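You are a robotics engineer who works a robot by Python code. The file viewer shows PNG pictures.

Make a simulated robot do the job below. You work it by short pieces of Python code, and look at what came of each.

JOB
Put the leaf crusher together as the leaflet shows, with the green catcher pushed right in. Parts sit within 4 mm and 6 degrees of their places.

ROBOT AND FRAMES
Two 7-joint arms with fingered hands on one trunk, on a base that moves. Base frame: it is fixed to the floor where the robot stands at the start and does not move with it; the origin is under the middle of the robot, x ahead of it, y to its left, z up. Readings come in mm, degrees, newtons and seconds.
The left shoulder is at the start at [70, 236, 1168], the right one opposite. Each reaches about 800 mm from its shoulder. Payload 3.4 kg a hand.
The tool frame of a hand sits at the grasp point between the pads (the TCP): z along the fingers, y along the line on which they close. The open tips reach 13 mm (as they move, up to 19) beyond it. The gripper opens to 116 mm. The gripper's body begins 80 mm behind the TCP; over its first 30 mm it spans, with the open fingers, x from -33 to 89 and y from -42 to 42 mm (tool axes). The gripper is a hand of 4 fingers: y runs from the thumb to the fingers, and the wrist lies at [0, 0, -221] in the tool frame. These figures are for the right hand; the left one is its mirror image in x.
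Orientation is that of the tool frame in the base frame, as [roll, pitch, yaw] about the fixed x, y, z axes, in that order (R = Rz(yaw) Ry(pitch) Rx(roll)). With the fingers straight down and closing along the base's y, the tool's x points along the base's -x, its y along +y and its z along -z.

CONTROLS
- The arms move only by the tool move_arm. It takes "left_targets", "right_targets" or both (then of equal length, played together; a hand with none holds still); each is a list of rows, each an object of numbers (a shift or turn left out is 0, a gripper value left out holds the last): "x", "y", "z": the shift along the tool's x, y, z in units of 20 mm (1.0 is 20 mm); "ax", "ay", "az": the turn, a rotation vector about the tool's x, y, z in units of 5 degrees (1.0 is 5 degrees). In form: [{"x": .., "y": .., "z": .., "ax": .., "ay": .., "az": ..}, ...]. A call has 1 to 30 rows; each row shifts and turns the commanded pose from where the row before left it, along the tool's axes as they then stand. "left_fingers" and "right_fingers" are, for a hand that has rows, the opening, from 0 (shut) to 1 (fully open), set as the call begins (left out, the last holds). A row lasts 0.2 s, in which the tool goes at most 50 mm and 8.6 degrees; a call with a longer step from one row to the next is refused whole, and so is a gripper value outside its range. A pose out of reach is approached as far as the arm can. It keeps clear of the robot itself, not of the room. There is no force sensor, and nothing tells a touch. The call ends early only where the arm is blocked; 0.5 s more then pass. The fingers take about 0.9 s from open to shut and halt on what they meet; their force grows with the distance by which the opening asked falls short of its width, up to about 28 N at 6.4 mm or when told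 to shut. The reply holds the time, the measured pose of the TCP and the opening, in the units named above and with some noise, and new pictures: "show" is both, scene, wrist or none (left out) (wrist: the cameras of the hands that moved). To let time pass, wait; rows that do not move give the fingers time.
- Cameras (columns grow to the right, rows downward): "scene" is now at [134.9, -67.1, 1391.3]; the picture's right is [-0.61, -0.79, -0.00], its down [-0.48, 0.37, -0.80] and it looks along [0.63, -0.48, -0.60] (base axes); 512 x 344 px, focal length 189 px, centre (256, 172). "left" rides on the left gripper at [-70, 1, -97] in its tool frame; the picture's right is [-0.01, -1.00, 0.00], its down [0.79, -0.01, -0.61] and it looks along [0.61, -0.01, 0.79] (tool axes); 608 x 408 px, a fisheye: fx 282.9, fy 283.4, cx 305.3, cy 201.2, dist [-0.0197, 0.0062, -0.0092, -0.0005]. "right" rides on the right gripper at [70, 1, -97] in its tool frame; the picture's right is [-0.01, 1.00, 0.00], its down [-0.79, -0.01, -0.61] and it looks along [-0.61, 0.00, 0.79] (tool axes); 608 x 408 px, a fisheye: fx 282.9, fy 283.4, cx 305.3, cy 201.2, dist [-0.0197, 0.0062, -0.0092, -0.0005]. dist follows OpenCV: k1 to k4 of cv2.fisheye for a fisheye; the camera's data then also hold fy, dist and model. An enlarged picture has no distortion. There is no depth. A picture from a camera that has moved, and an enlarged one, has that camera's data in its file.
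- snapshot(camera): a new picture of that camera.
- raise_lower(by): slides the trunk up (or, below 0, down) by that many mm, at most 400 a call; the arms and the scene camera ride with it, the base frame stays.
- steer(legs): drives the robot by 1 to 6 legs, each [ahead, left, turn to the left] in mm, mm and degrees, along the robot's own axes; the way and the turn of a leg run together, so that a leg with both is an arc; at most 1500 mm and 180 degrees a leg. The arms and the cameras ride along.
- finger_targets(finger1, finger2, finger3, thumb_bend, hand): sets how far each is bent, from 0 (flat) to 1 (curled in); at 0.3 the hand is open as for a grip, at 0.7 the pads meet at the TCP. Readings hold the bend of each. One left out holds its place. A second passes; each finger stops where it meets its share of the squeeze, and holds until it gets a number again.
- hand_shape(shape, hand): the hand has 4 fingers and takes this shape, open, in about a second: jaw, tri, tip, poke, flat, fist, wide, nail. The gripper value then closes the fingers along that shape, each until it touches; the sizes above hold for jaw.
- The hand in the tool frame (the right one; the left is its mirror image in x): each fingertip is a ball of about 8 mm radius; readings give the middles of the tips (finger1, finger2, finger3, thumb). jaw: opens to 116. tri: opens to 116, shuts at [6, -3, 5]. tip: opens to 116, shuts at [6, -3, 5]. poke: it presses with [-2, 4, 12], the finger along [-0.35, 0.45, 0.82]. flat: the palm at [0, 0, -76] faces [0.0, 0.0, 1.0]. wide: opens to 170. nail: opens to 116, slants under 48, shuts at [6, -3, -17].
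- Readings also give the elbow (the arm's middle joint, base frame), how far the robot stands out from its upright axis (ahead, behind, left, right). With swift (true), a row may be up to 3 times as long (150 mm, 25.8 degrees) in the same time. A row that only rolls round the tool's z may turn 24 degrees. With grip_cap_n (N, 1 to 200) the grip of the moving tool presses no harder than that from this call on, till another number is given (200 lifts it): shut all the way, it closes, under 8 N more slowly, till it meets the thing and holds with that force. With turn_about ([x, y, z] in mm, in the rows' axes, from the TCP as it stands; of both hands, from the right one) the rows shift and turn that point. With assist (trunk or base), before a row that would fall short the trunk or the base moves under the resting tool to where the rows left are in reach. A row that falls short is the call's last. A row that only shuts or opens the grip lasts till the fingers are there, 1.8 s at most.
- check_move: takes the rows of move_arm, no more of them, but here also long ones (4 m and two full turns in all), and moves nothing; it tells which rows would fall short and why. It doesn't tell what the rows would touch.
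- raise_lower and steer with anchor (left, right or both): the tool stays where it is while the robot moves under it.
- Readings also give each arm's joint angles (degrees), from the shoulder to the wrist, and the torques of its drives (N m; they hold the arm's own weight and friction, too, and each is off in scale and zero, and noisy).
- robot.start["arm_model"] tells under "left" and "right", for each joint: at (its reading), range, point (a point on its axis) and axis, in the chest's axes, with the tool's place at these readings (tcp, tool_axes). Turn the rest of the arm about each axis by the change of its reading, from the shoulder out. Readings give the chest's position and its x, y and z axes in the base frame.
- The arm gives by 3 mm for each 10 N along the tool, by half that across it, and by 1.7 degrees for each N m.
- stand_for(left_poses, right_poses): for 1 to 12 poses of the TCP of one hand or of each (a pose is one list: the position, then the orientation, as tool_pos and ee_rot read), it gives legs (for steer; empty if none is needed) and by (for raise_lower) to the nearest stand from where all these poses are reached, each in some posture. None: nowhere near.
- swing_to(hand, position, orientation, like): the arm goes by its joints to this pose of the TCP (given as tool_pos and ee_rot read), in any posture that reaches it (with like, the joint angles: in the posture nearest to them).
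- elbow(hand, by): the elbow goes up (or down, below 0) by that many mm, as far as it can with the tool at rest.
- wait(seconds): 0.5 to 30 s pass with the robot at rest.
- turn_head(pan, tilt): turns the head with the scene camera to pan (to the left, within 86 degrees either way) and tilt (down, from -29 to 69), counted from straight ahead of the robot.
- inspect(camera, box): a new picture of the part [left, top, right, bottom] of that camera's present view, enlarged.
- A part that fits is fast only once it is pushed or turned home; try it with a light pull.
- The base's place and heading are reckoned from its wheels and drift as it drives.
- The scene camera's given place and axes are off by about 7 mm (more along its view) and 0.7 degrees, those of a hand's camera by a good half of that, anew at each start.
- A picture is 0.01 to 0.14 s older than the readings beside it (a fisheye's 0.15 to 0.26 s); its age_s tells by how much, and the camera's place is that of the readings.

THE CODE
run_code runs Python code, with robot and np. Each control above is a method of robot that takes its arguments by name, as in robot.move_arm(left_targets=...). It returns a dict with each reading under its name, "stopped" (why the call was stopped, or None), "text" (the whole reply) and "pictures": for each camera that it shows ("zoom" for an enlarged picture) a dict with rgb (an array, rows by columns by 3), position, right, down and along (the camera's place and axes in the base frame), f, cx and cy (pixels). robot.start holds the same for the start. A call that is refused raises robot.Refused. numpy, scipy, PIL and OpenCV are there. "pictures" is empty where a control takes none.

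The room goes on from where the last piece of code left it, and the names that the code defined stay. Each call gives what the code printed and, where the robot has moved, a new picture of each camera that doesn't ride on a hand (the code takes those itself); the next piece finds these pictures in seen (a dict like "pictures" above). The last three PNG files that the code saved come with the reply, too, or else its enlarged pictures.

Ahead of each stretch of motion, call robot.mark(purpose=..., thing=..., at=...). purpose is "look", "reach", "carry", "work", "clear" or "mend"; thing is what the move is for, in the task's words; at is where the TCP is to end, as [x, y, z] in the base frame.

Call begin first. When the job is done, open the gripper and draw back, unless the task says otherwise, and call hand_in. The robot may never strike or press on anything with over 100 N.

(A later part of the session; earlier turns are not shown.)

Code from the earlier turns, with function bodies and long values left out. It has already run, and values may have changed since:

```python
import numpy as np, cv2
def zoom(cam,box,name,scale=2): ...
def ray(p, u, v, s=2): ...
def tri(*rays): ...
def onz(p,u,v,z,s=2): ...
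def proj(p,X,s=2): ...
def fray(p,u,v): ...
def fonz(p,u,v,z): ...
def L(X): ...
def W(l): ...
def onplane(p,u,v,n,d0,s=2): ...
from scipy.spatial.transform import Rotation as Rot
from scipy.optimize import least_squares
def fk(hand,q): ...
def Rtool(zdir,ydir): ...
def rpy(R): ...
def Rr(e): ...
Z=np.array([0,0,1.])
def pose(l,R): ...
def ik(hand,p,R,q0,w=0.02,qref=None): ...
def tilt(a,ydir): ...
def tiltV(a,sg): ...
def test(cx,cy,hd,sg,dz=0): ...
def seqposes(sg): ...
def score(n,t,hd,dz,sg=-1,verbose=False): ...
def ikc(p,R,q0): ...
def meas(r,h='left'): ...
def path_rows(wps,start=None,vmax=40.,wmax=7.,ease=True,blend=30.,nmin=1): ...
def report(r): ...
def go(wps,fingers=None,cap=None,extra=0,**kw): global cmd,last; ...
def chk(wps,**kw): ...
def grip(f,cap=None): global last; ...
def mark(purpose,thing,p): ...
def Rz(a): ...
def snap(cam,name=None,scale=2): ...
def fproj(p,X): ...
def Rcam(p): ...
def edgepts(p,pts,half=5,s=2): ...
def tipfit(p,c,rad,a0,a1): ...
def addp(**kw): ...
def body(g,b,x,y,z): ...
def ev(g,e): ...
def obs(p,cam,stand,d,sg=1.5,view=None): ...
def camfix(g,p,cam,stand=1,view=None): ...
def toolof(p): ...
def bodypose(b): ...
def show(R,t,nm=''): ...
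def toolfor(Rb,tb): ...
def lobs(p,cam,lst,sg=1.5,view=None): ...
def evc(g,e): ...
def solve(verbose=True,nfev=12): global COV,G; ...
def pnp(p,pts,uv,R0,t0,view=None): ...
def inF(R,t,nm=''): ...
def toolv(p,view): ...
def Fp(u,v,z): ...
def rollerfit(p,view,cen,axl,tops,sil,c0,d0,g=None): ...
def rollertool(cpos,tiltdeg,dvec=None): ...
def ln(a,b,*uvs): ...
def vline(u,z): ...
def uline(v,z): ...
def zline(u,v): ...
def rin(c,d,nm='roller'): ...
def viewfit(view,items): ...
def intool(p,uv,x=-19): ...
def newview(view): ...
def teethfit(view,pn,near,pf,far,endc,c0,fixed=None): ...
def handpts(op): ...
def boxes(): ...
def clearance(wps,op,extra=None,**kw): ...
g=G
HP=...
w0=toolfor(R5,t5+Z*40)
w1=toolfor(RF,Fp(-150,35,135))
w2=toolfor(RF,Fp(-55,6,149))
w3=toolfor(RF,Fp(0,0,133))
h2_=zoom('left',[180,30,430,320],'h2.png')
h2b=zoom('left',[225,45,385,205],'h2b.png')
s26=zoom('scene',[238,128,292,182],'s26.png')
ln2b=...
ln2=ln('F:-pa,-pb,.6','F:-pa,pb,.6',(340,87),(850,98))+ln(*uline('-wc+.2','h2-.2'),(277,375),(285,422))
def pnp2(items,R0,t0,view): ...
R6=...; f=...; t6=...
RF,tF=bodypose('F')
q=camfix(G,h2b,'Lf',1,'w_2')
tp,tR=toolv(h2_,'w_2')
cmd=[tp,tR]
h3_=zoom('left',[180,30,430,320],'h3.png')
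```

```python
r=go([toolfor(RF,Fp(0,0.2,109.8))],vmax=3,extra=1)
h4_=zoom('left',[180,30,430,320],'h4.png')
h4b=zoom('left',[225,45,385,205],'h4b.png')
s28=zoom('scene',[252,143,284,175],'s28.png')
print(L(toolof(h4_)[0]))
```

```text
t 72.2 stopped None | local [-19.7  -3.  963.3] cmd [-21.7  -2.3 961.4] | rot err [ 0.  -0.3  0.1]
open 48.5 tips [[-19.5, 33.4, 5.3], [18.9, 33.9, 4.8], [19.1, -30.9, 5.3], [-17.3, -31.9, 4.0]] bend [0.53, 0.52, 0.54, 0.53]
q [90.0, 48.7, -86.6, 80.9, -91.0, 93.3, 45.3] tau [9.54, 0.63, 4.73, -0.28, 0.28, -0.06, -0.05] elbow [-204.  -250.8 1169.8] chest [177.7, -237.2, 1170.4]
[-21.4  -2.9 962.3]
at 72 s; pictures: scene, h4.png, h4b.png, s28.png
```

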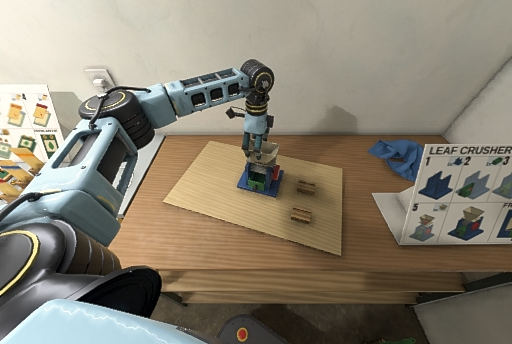

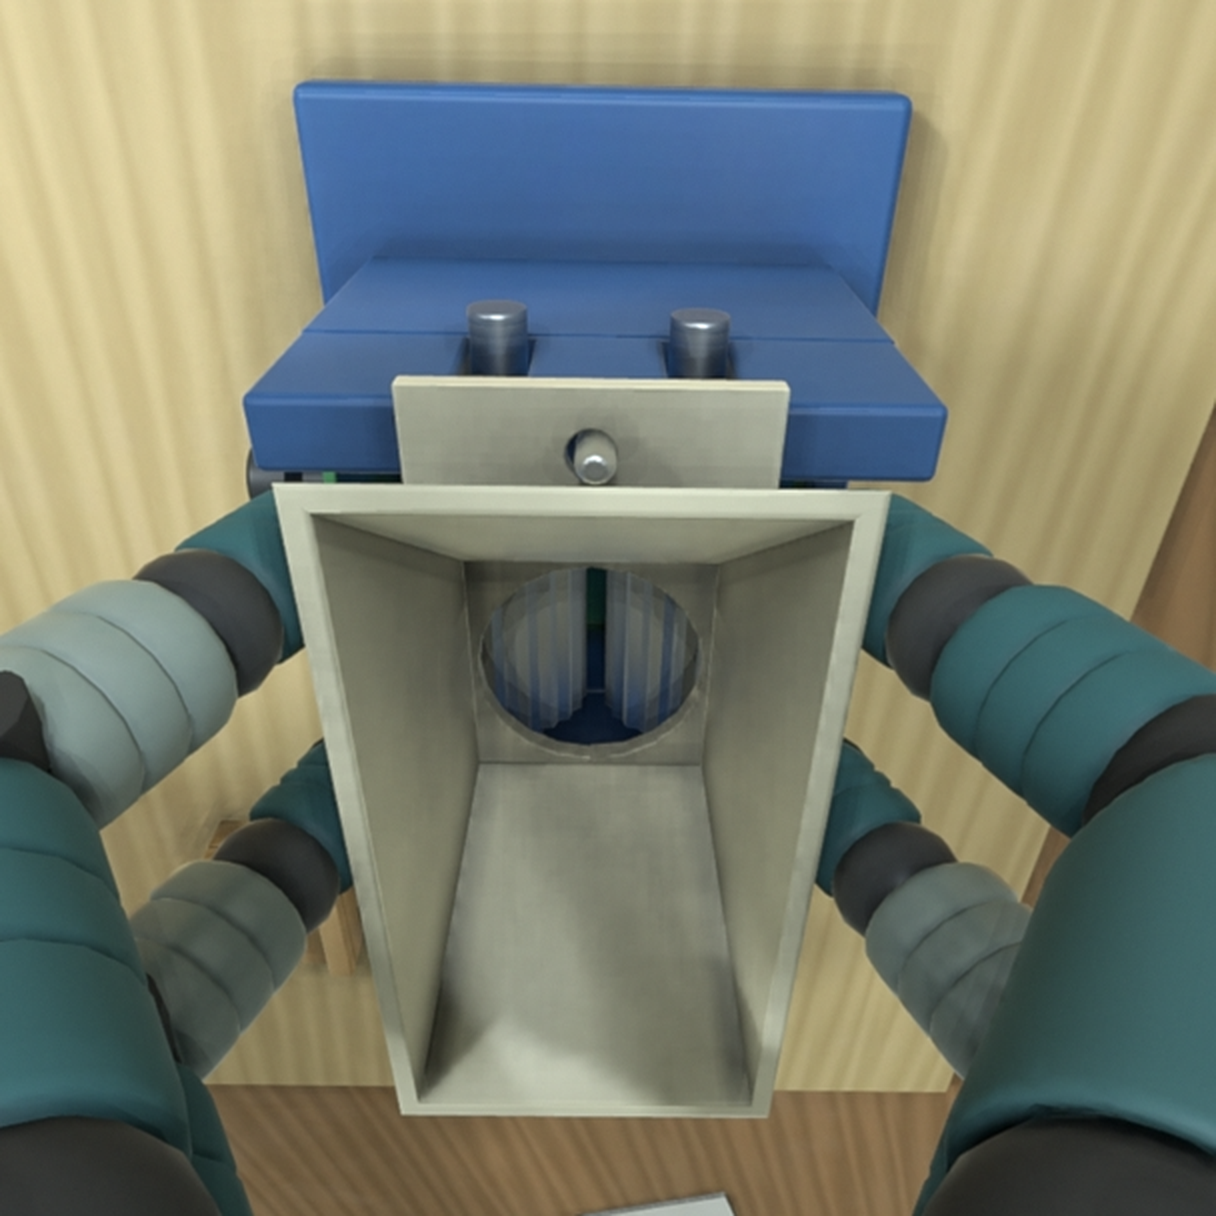

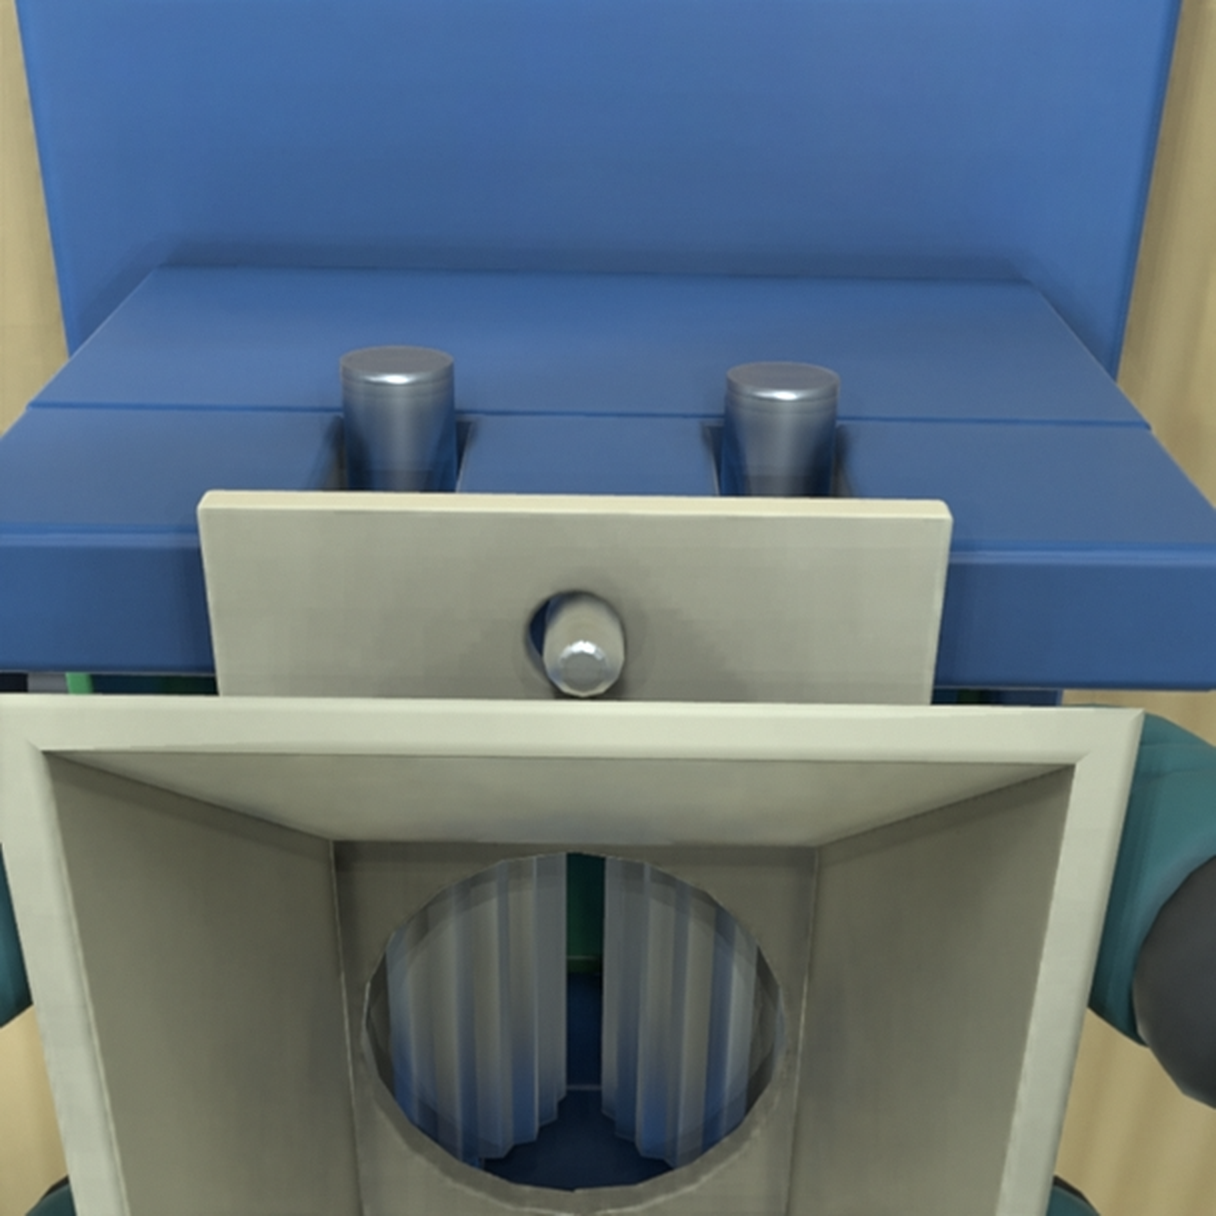

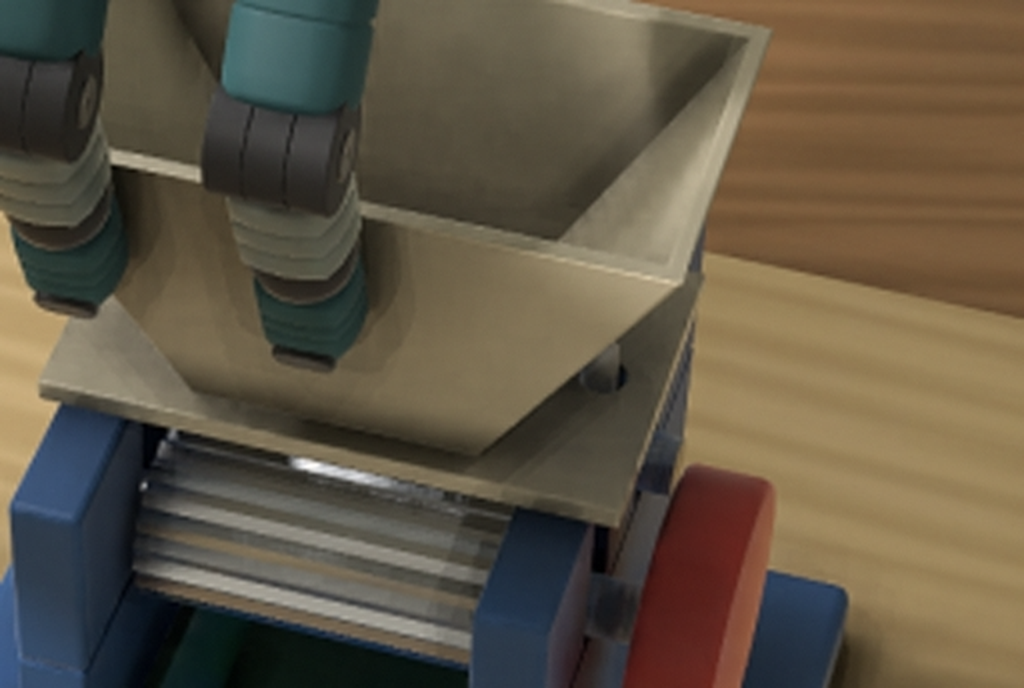

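```python
ln4b=ln(*vline('-wi-.2','h2-.2'),(50,672),(180,675),(1000,688),(1180,691))+ln(*vline('-wo+.3','h2-.3'),(50,535),(180,537),(1000,552),(1180,555))+ln(*vline('-wo+.2','h1'),(80,406),(300,410),(580,415),(900,421),(1120,425))+ln(*zline('-wo+.2','wc-.2'),(1040,294),(1205,495))+ln(*zline('-wo+.2','-wc+.2'),(150,277),(8,428))+ln(*vline('wi+.2','h1'),(583,1087))+ln('F:-pa,-pb+.2,pt-.2','F:pa,-pb+.2,pt-.2',(18,10),(68,345))+ln('F:-pa,pb-.2,pt-.2','F:pa,pb-.2,pt-.2',(1179,10),(1120,370))
ln4=ln('F:-pa,-pb,.6','F:-pa,pb,.6',(330,81),(880,92))+ln(*uline('-wc+.2','h2-.2'),(244,410),(255,460))+ln(*uline('wc-.2','h2-.2'),(947,420),(935,470))
viewfit('w_4',[(h4b,{'F:-(wi+wo)/2,0,hp':(583,666)},ln4b),(h4_,{},ln4)])
R7,t7,f=pnp2([(h4_,HP,[(272,483),(890,491),(769,1118),(401,1113),(392,383),(789,389),(463,560),(717,565),(701,766),(479,763),(591,455)]),(h4b,[HP[1],HP[4],HP[5],HP[6],HP[7],HP[10]],[(1144,709),(197,507),(952,519),(331,840),(817,848),(576,641)])],RF,Fp(0,0,111),'w_4')
inF(R7,t7,'hopper');print(f,'wall top',G['h2'])
s29=zoom('scene',[252,154,268,170],'s29.png')
s30=zoom('scene',[266,155,282,171],'s30.png')
```

```text
view [-0.31, 0.04, 0.19, -0.08, 0.09, -0.04] res [-0.1  1.5  0.4  0.8  0.4  0.4  0.7  0.5  0.8  0.8 -1.3 -1.3 -1.3 -1.2
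 -1.2  0.9  0.4 -1.1 -0.2  0.  -0.1  0.2  0.7 -0.9  0.2  0.1  0.2  0.
 -0.4 -0.1 -0.2  0.   0.1 -0.4  0.4 -0.2]
hopper in frame: pos [0.87, -0.59, 111.61] rot [-0.0, -0.44, 0.17]
[ 0.3 -0.2  0.5  0.3 -1.6  0.4 -0.3  2.   0.1  1.2  0.2  1.  -0.5  0.6
  1.4 -1.  -0.5 -1.3  0.6 -0.9 -0.2  0.9 -0.3  0.2  1.1 -0.9 -0.6 -2.
  0.6  0.7  0.2 -0.9 -1.   1.1] wall top 110.82501433587238
at 72 s; pictures: s29.png, s30.png
```

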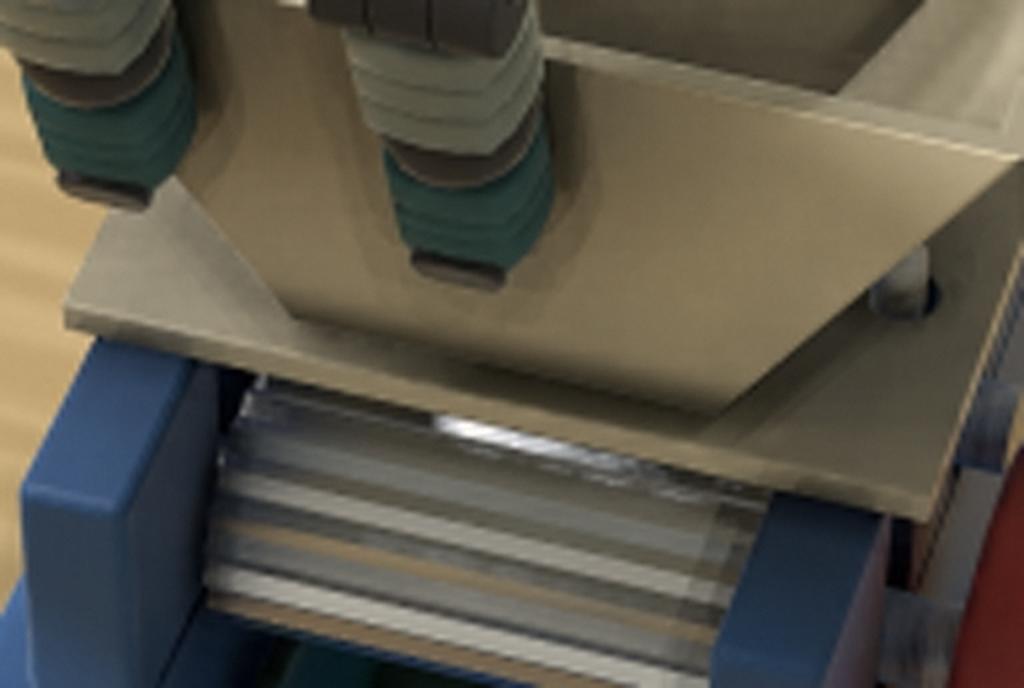

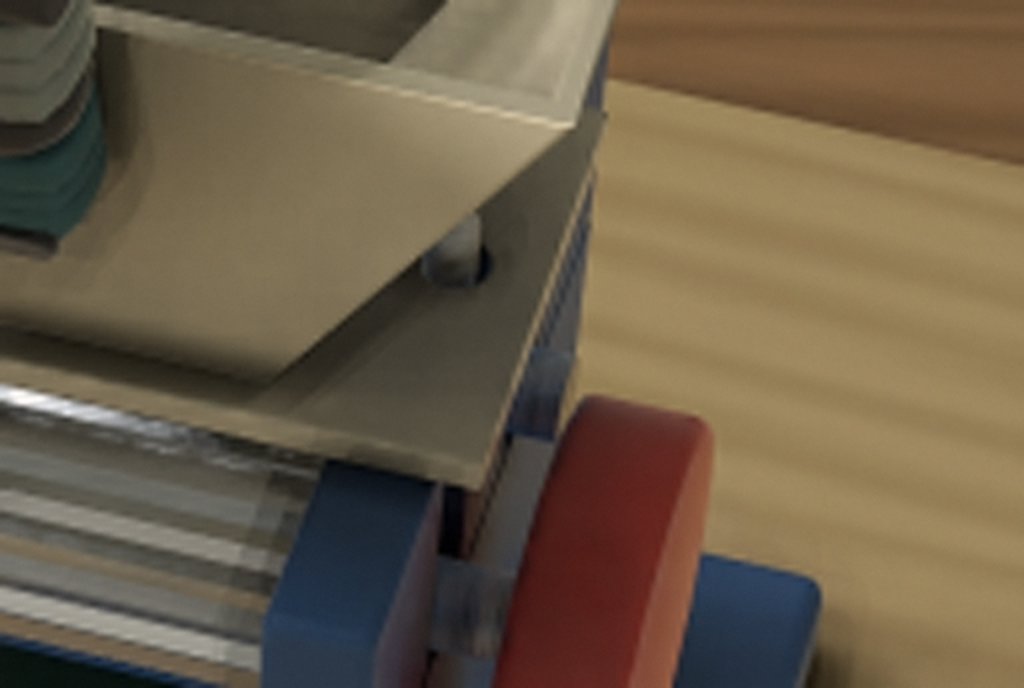

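```python
p0=cmd[0].copy();R0=cmd[1]
endp=W([-150,-110,1050])
mark("clear","hopper",endp)
r=grip(0.72)
r=go([(p0+Z*48,R0),(W([-60,-35,1042]),R0),(endp,R0)],vmax=30,fingers=1.0)
s31=zoom('scene',[232,135,296,200],'s31.png')
l31=zoom('left',[300,130,608,408],'l31.png')
pf=snap('left','left.png')
```

```text
t 73.4 stopped None | local [-19.7  -2.  961.5] cmd [-21.7  -2.3 961.4] | rot err [ 0.  -0.3  0.1]
open 82.9 tips [[-19.5, 50.0, 5.4], [20.1, 50.2, 5.1], [19.0, -50.3, 5.0], [-18.4, -50.3, 4.5]] bend [0.41, 0.41, 0.41, 0.42]
q [89.8, 48.8, -86.7, 81.1, -91.1, 93.1, 45.4] tau [12.79, 0.17, 6.11, -0.46, -0.04, 0.04, -0.01] elbow [-206.2 -253.8 1168.9] chest [177.6, -237.5, 1170.5]
t 76.1 stopped None | local [-147.8 -110.4 1049.4] cmd [-150. -110. 1050.] | rot err [ 0.  -0.3  0.1]
open 116.1 tips [[-19.2, 65.9, 5.0], [18.7, 68.0, 3.9], [19.5, -66.0, 4.8], [-18.0, -65.9, 5.2]] bend [0.3, 0.29, 0.3, 0.3]
q [100.9, 80.1, -82.3, 107.2, -83.0, 106.9, 41.4] tau [7.01, -0.31, 6.07, -0.63, -0.04, 0.13, -0.04] elbow [-308.4 -359.5 1186.3] chest [177.5, -237.5, 1165.2]
at 76 s; pictures: scene, s31.png, l31.png, left.png
```

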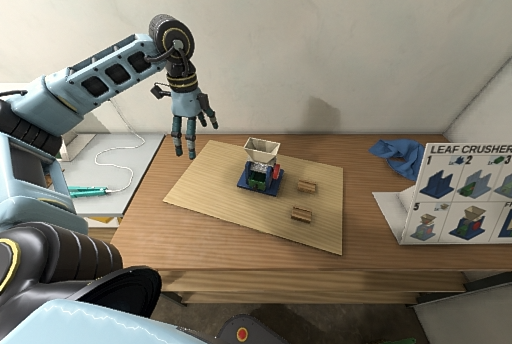

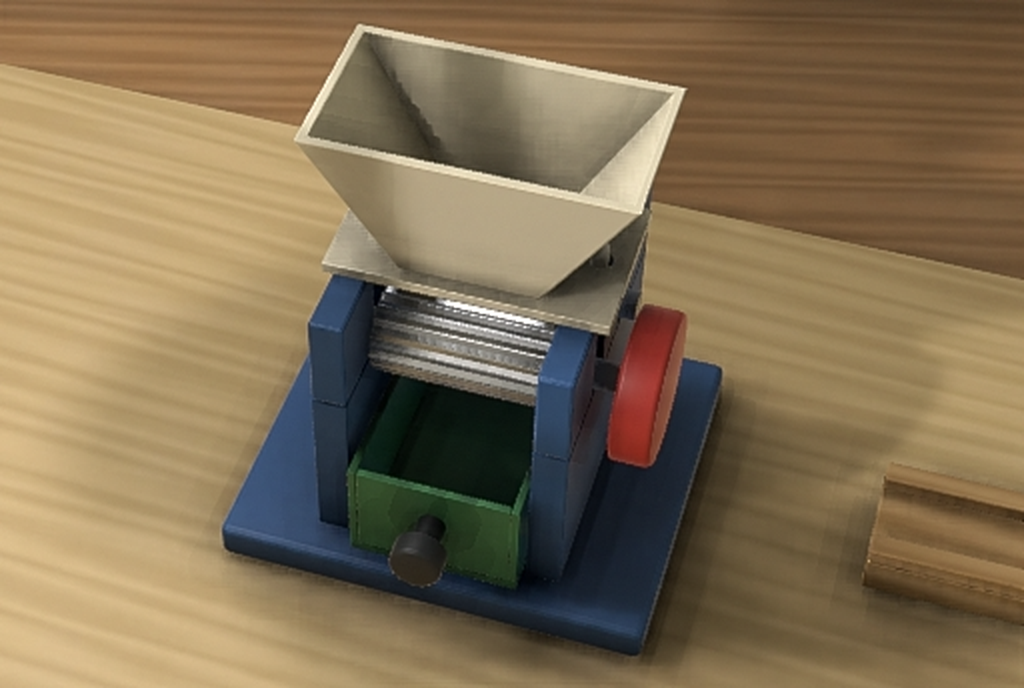

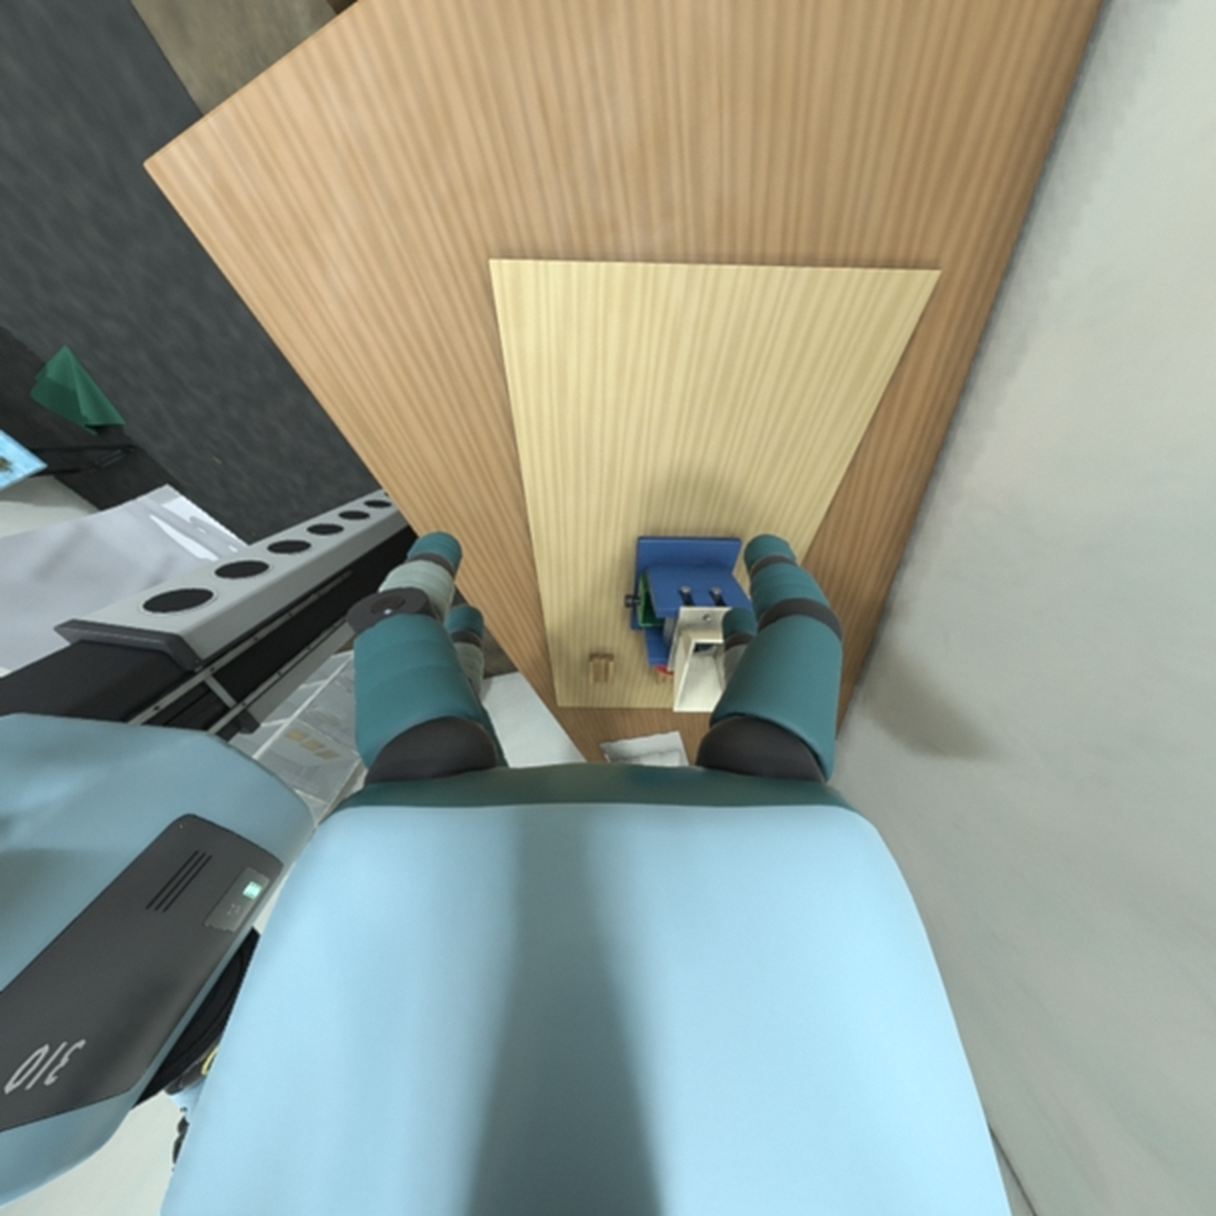

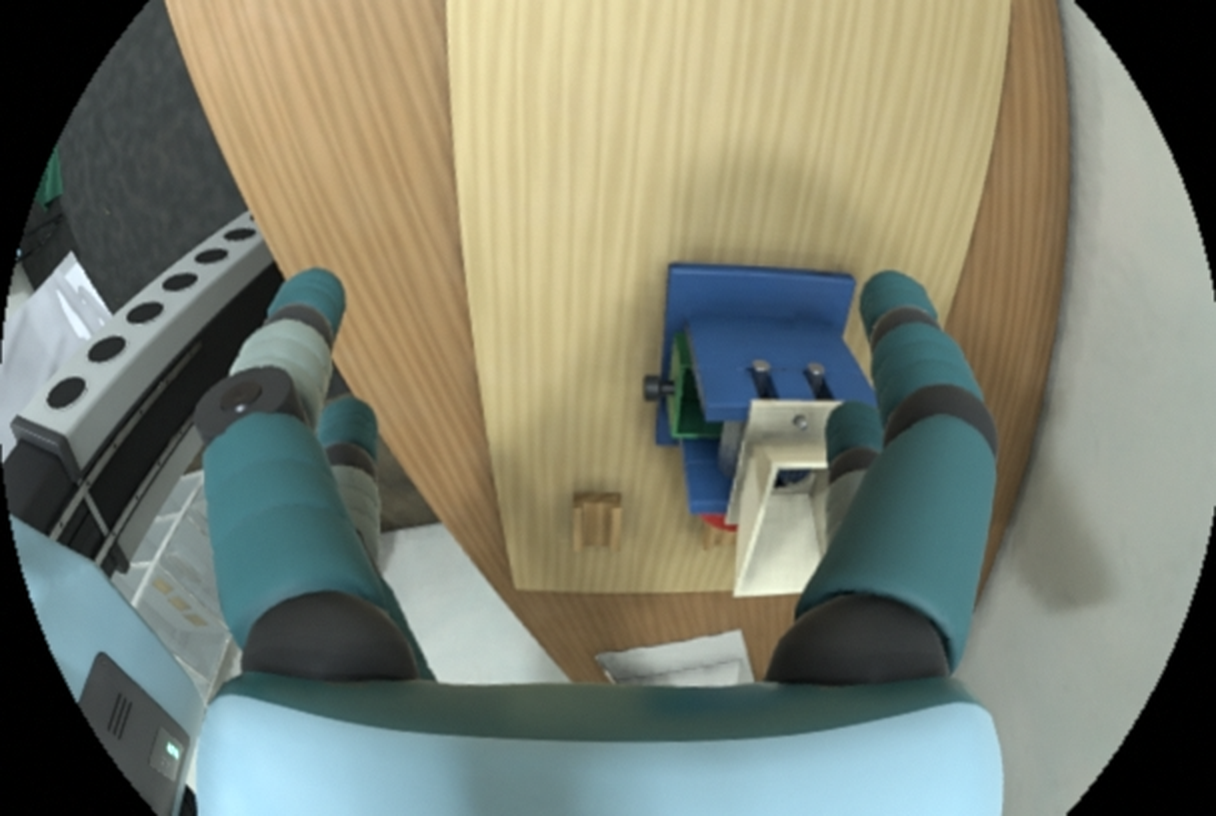

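```python
fz=zoom('left',[315,125,445,300],'fz.png')
lf=zoom('scene',[395,135,511,250],'lf.png')
q=camfix(G,s31,'S');RF,tF=bodypose('F')
off=np.mean([np.array(uv)-proj(q,evc(G,e)) for e,uv in [('F:-wo,-wc,h2',(307,322)),('F:wo,-wc,h2',(576,383)),('F:-wo,-wc,h1',(313,399)),('F:wo,-wc,h1',(571,460))]],axis=0);print('offset',off)
for nm,uv,z in [('catcher FL',(348,470),G['pt']+G['ch']),('catcher FR',(521,511),G['pt']+G['ch']),('hopper FL',(295,140),G['h2']+G['hh']+.5),('hopper FR',(641,214),G['h2']+G['hh']+.5),('hopper BR',(686,88),G['h2']+G['hh']+.5),('hopper BL',(358,24),G['h2']+G['hh']+.5)]:
    print(nm,RF.T@(onz(q,*(np.array(uv)-off),tF[2]+z)-tF))
```

```text
offset [ 2.8 -1.3]
catcher FL [-29.3 -58.9  53.1]
catcher FR [ 29.5 -58.2  53.1]
hopper FL [-52.1 -30.3 164.9]
hopper FR [ 53.7 -30.6 164.9]
hopper BR [ 53.3  28.7 164.9]
hopper BL [-52.7  28.3 164.9]
at 76 s; pictures: fz.png, lf.png
```

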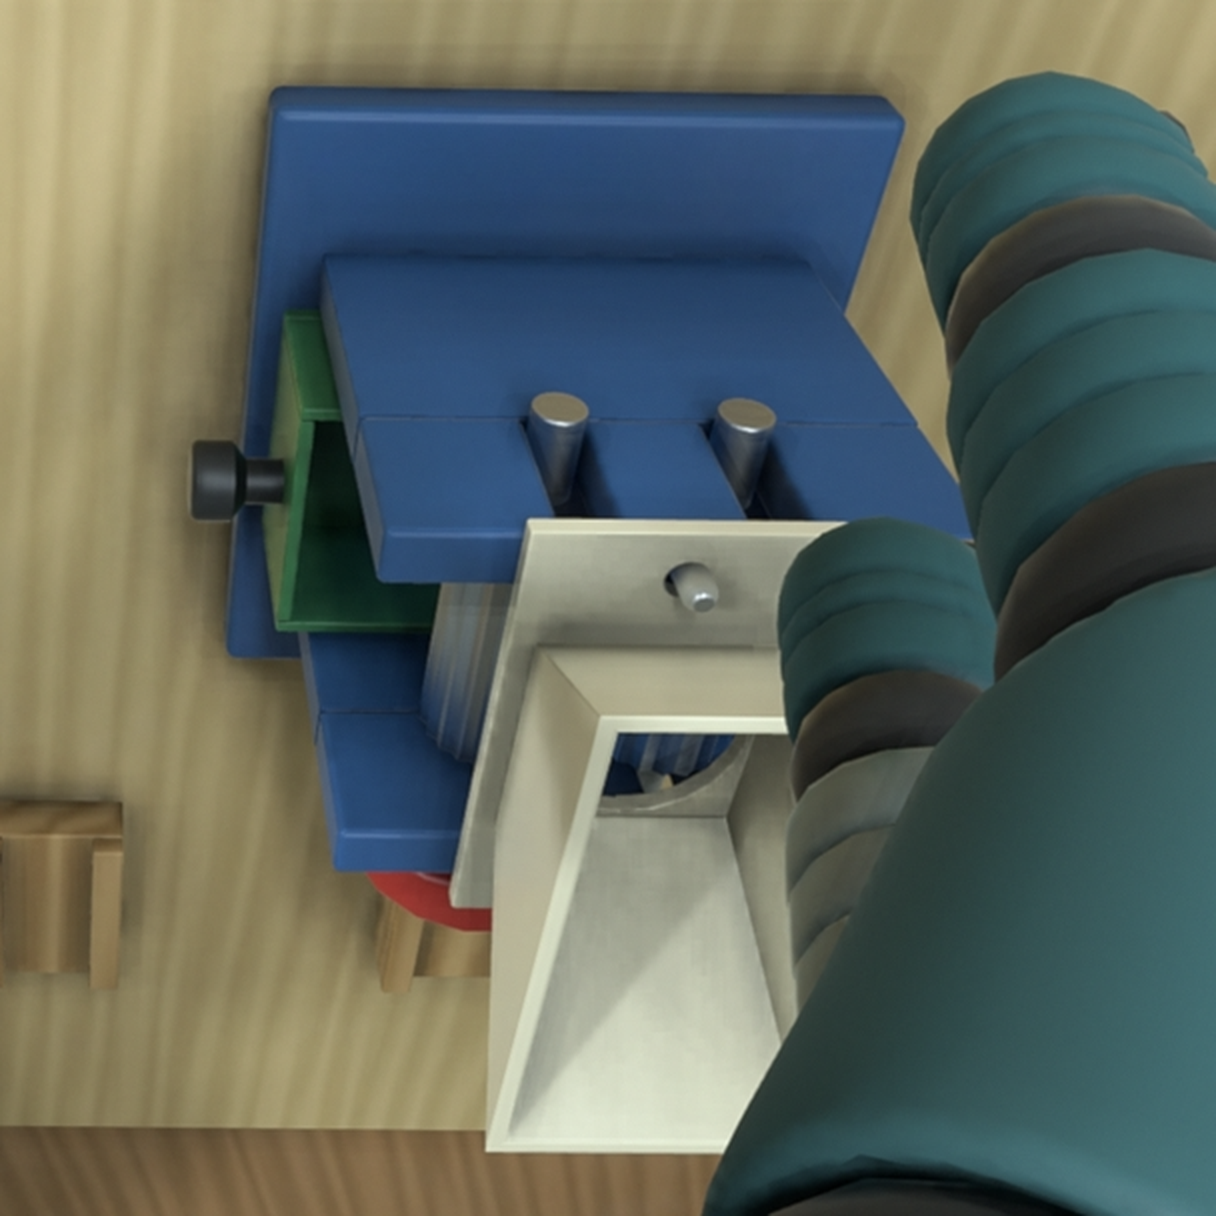

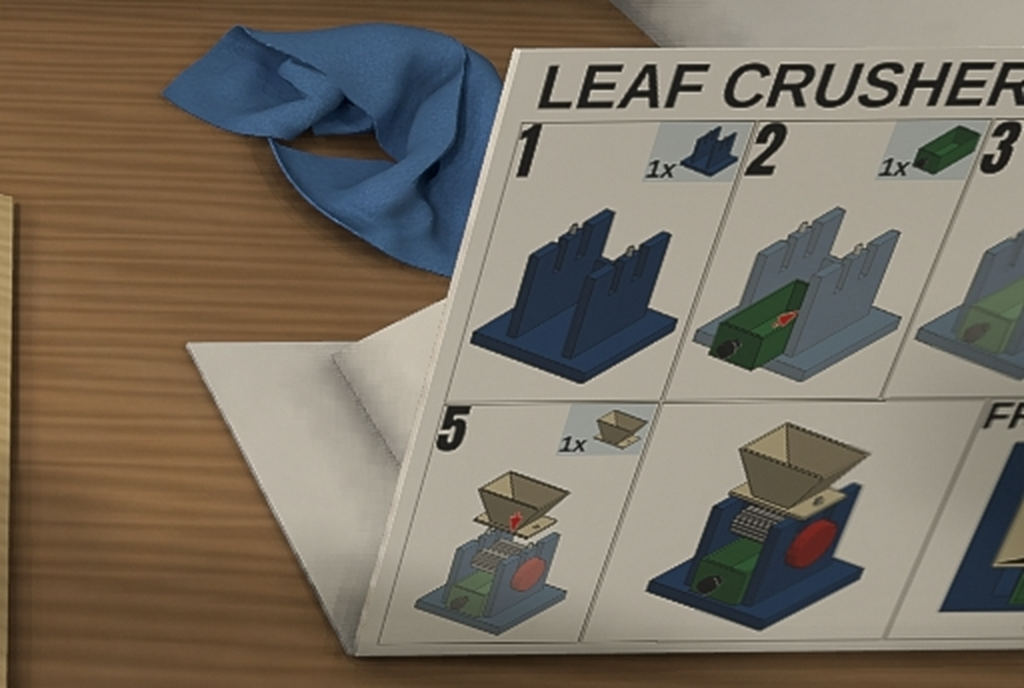

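Request:
hand_in()

```text
Handed in.
```

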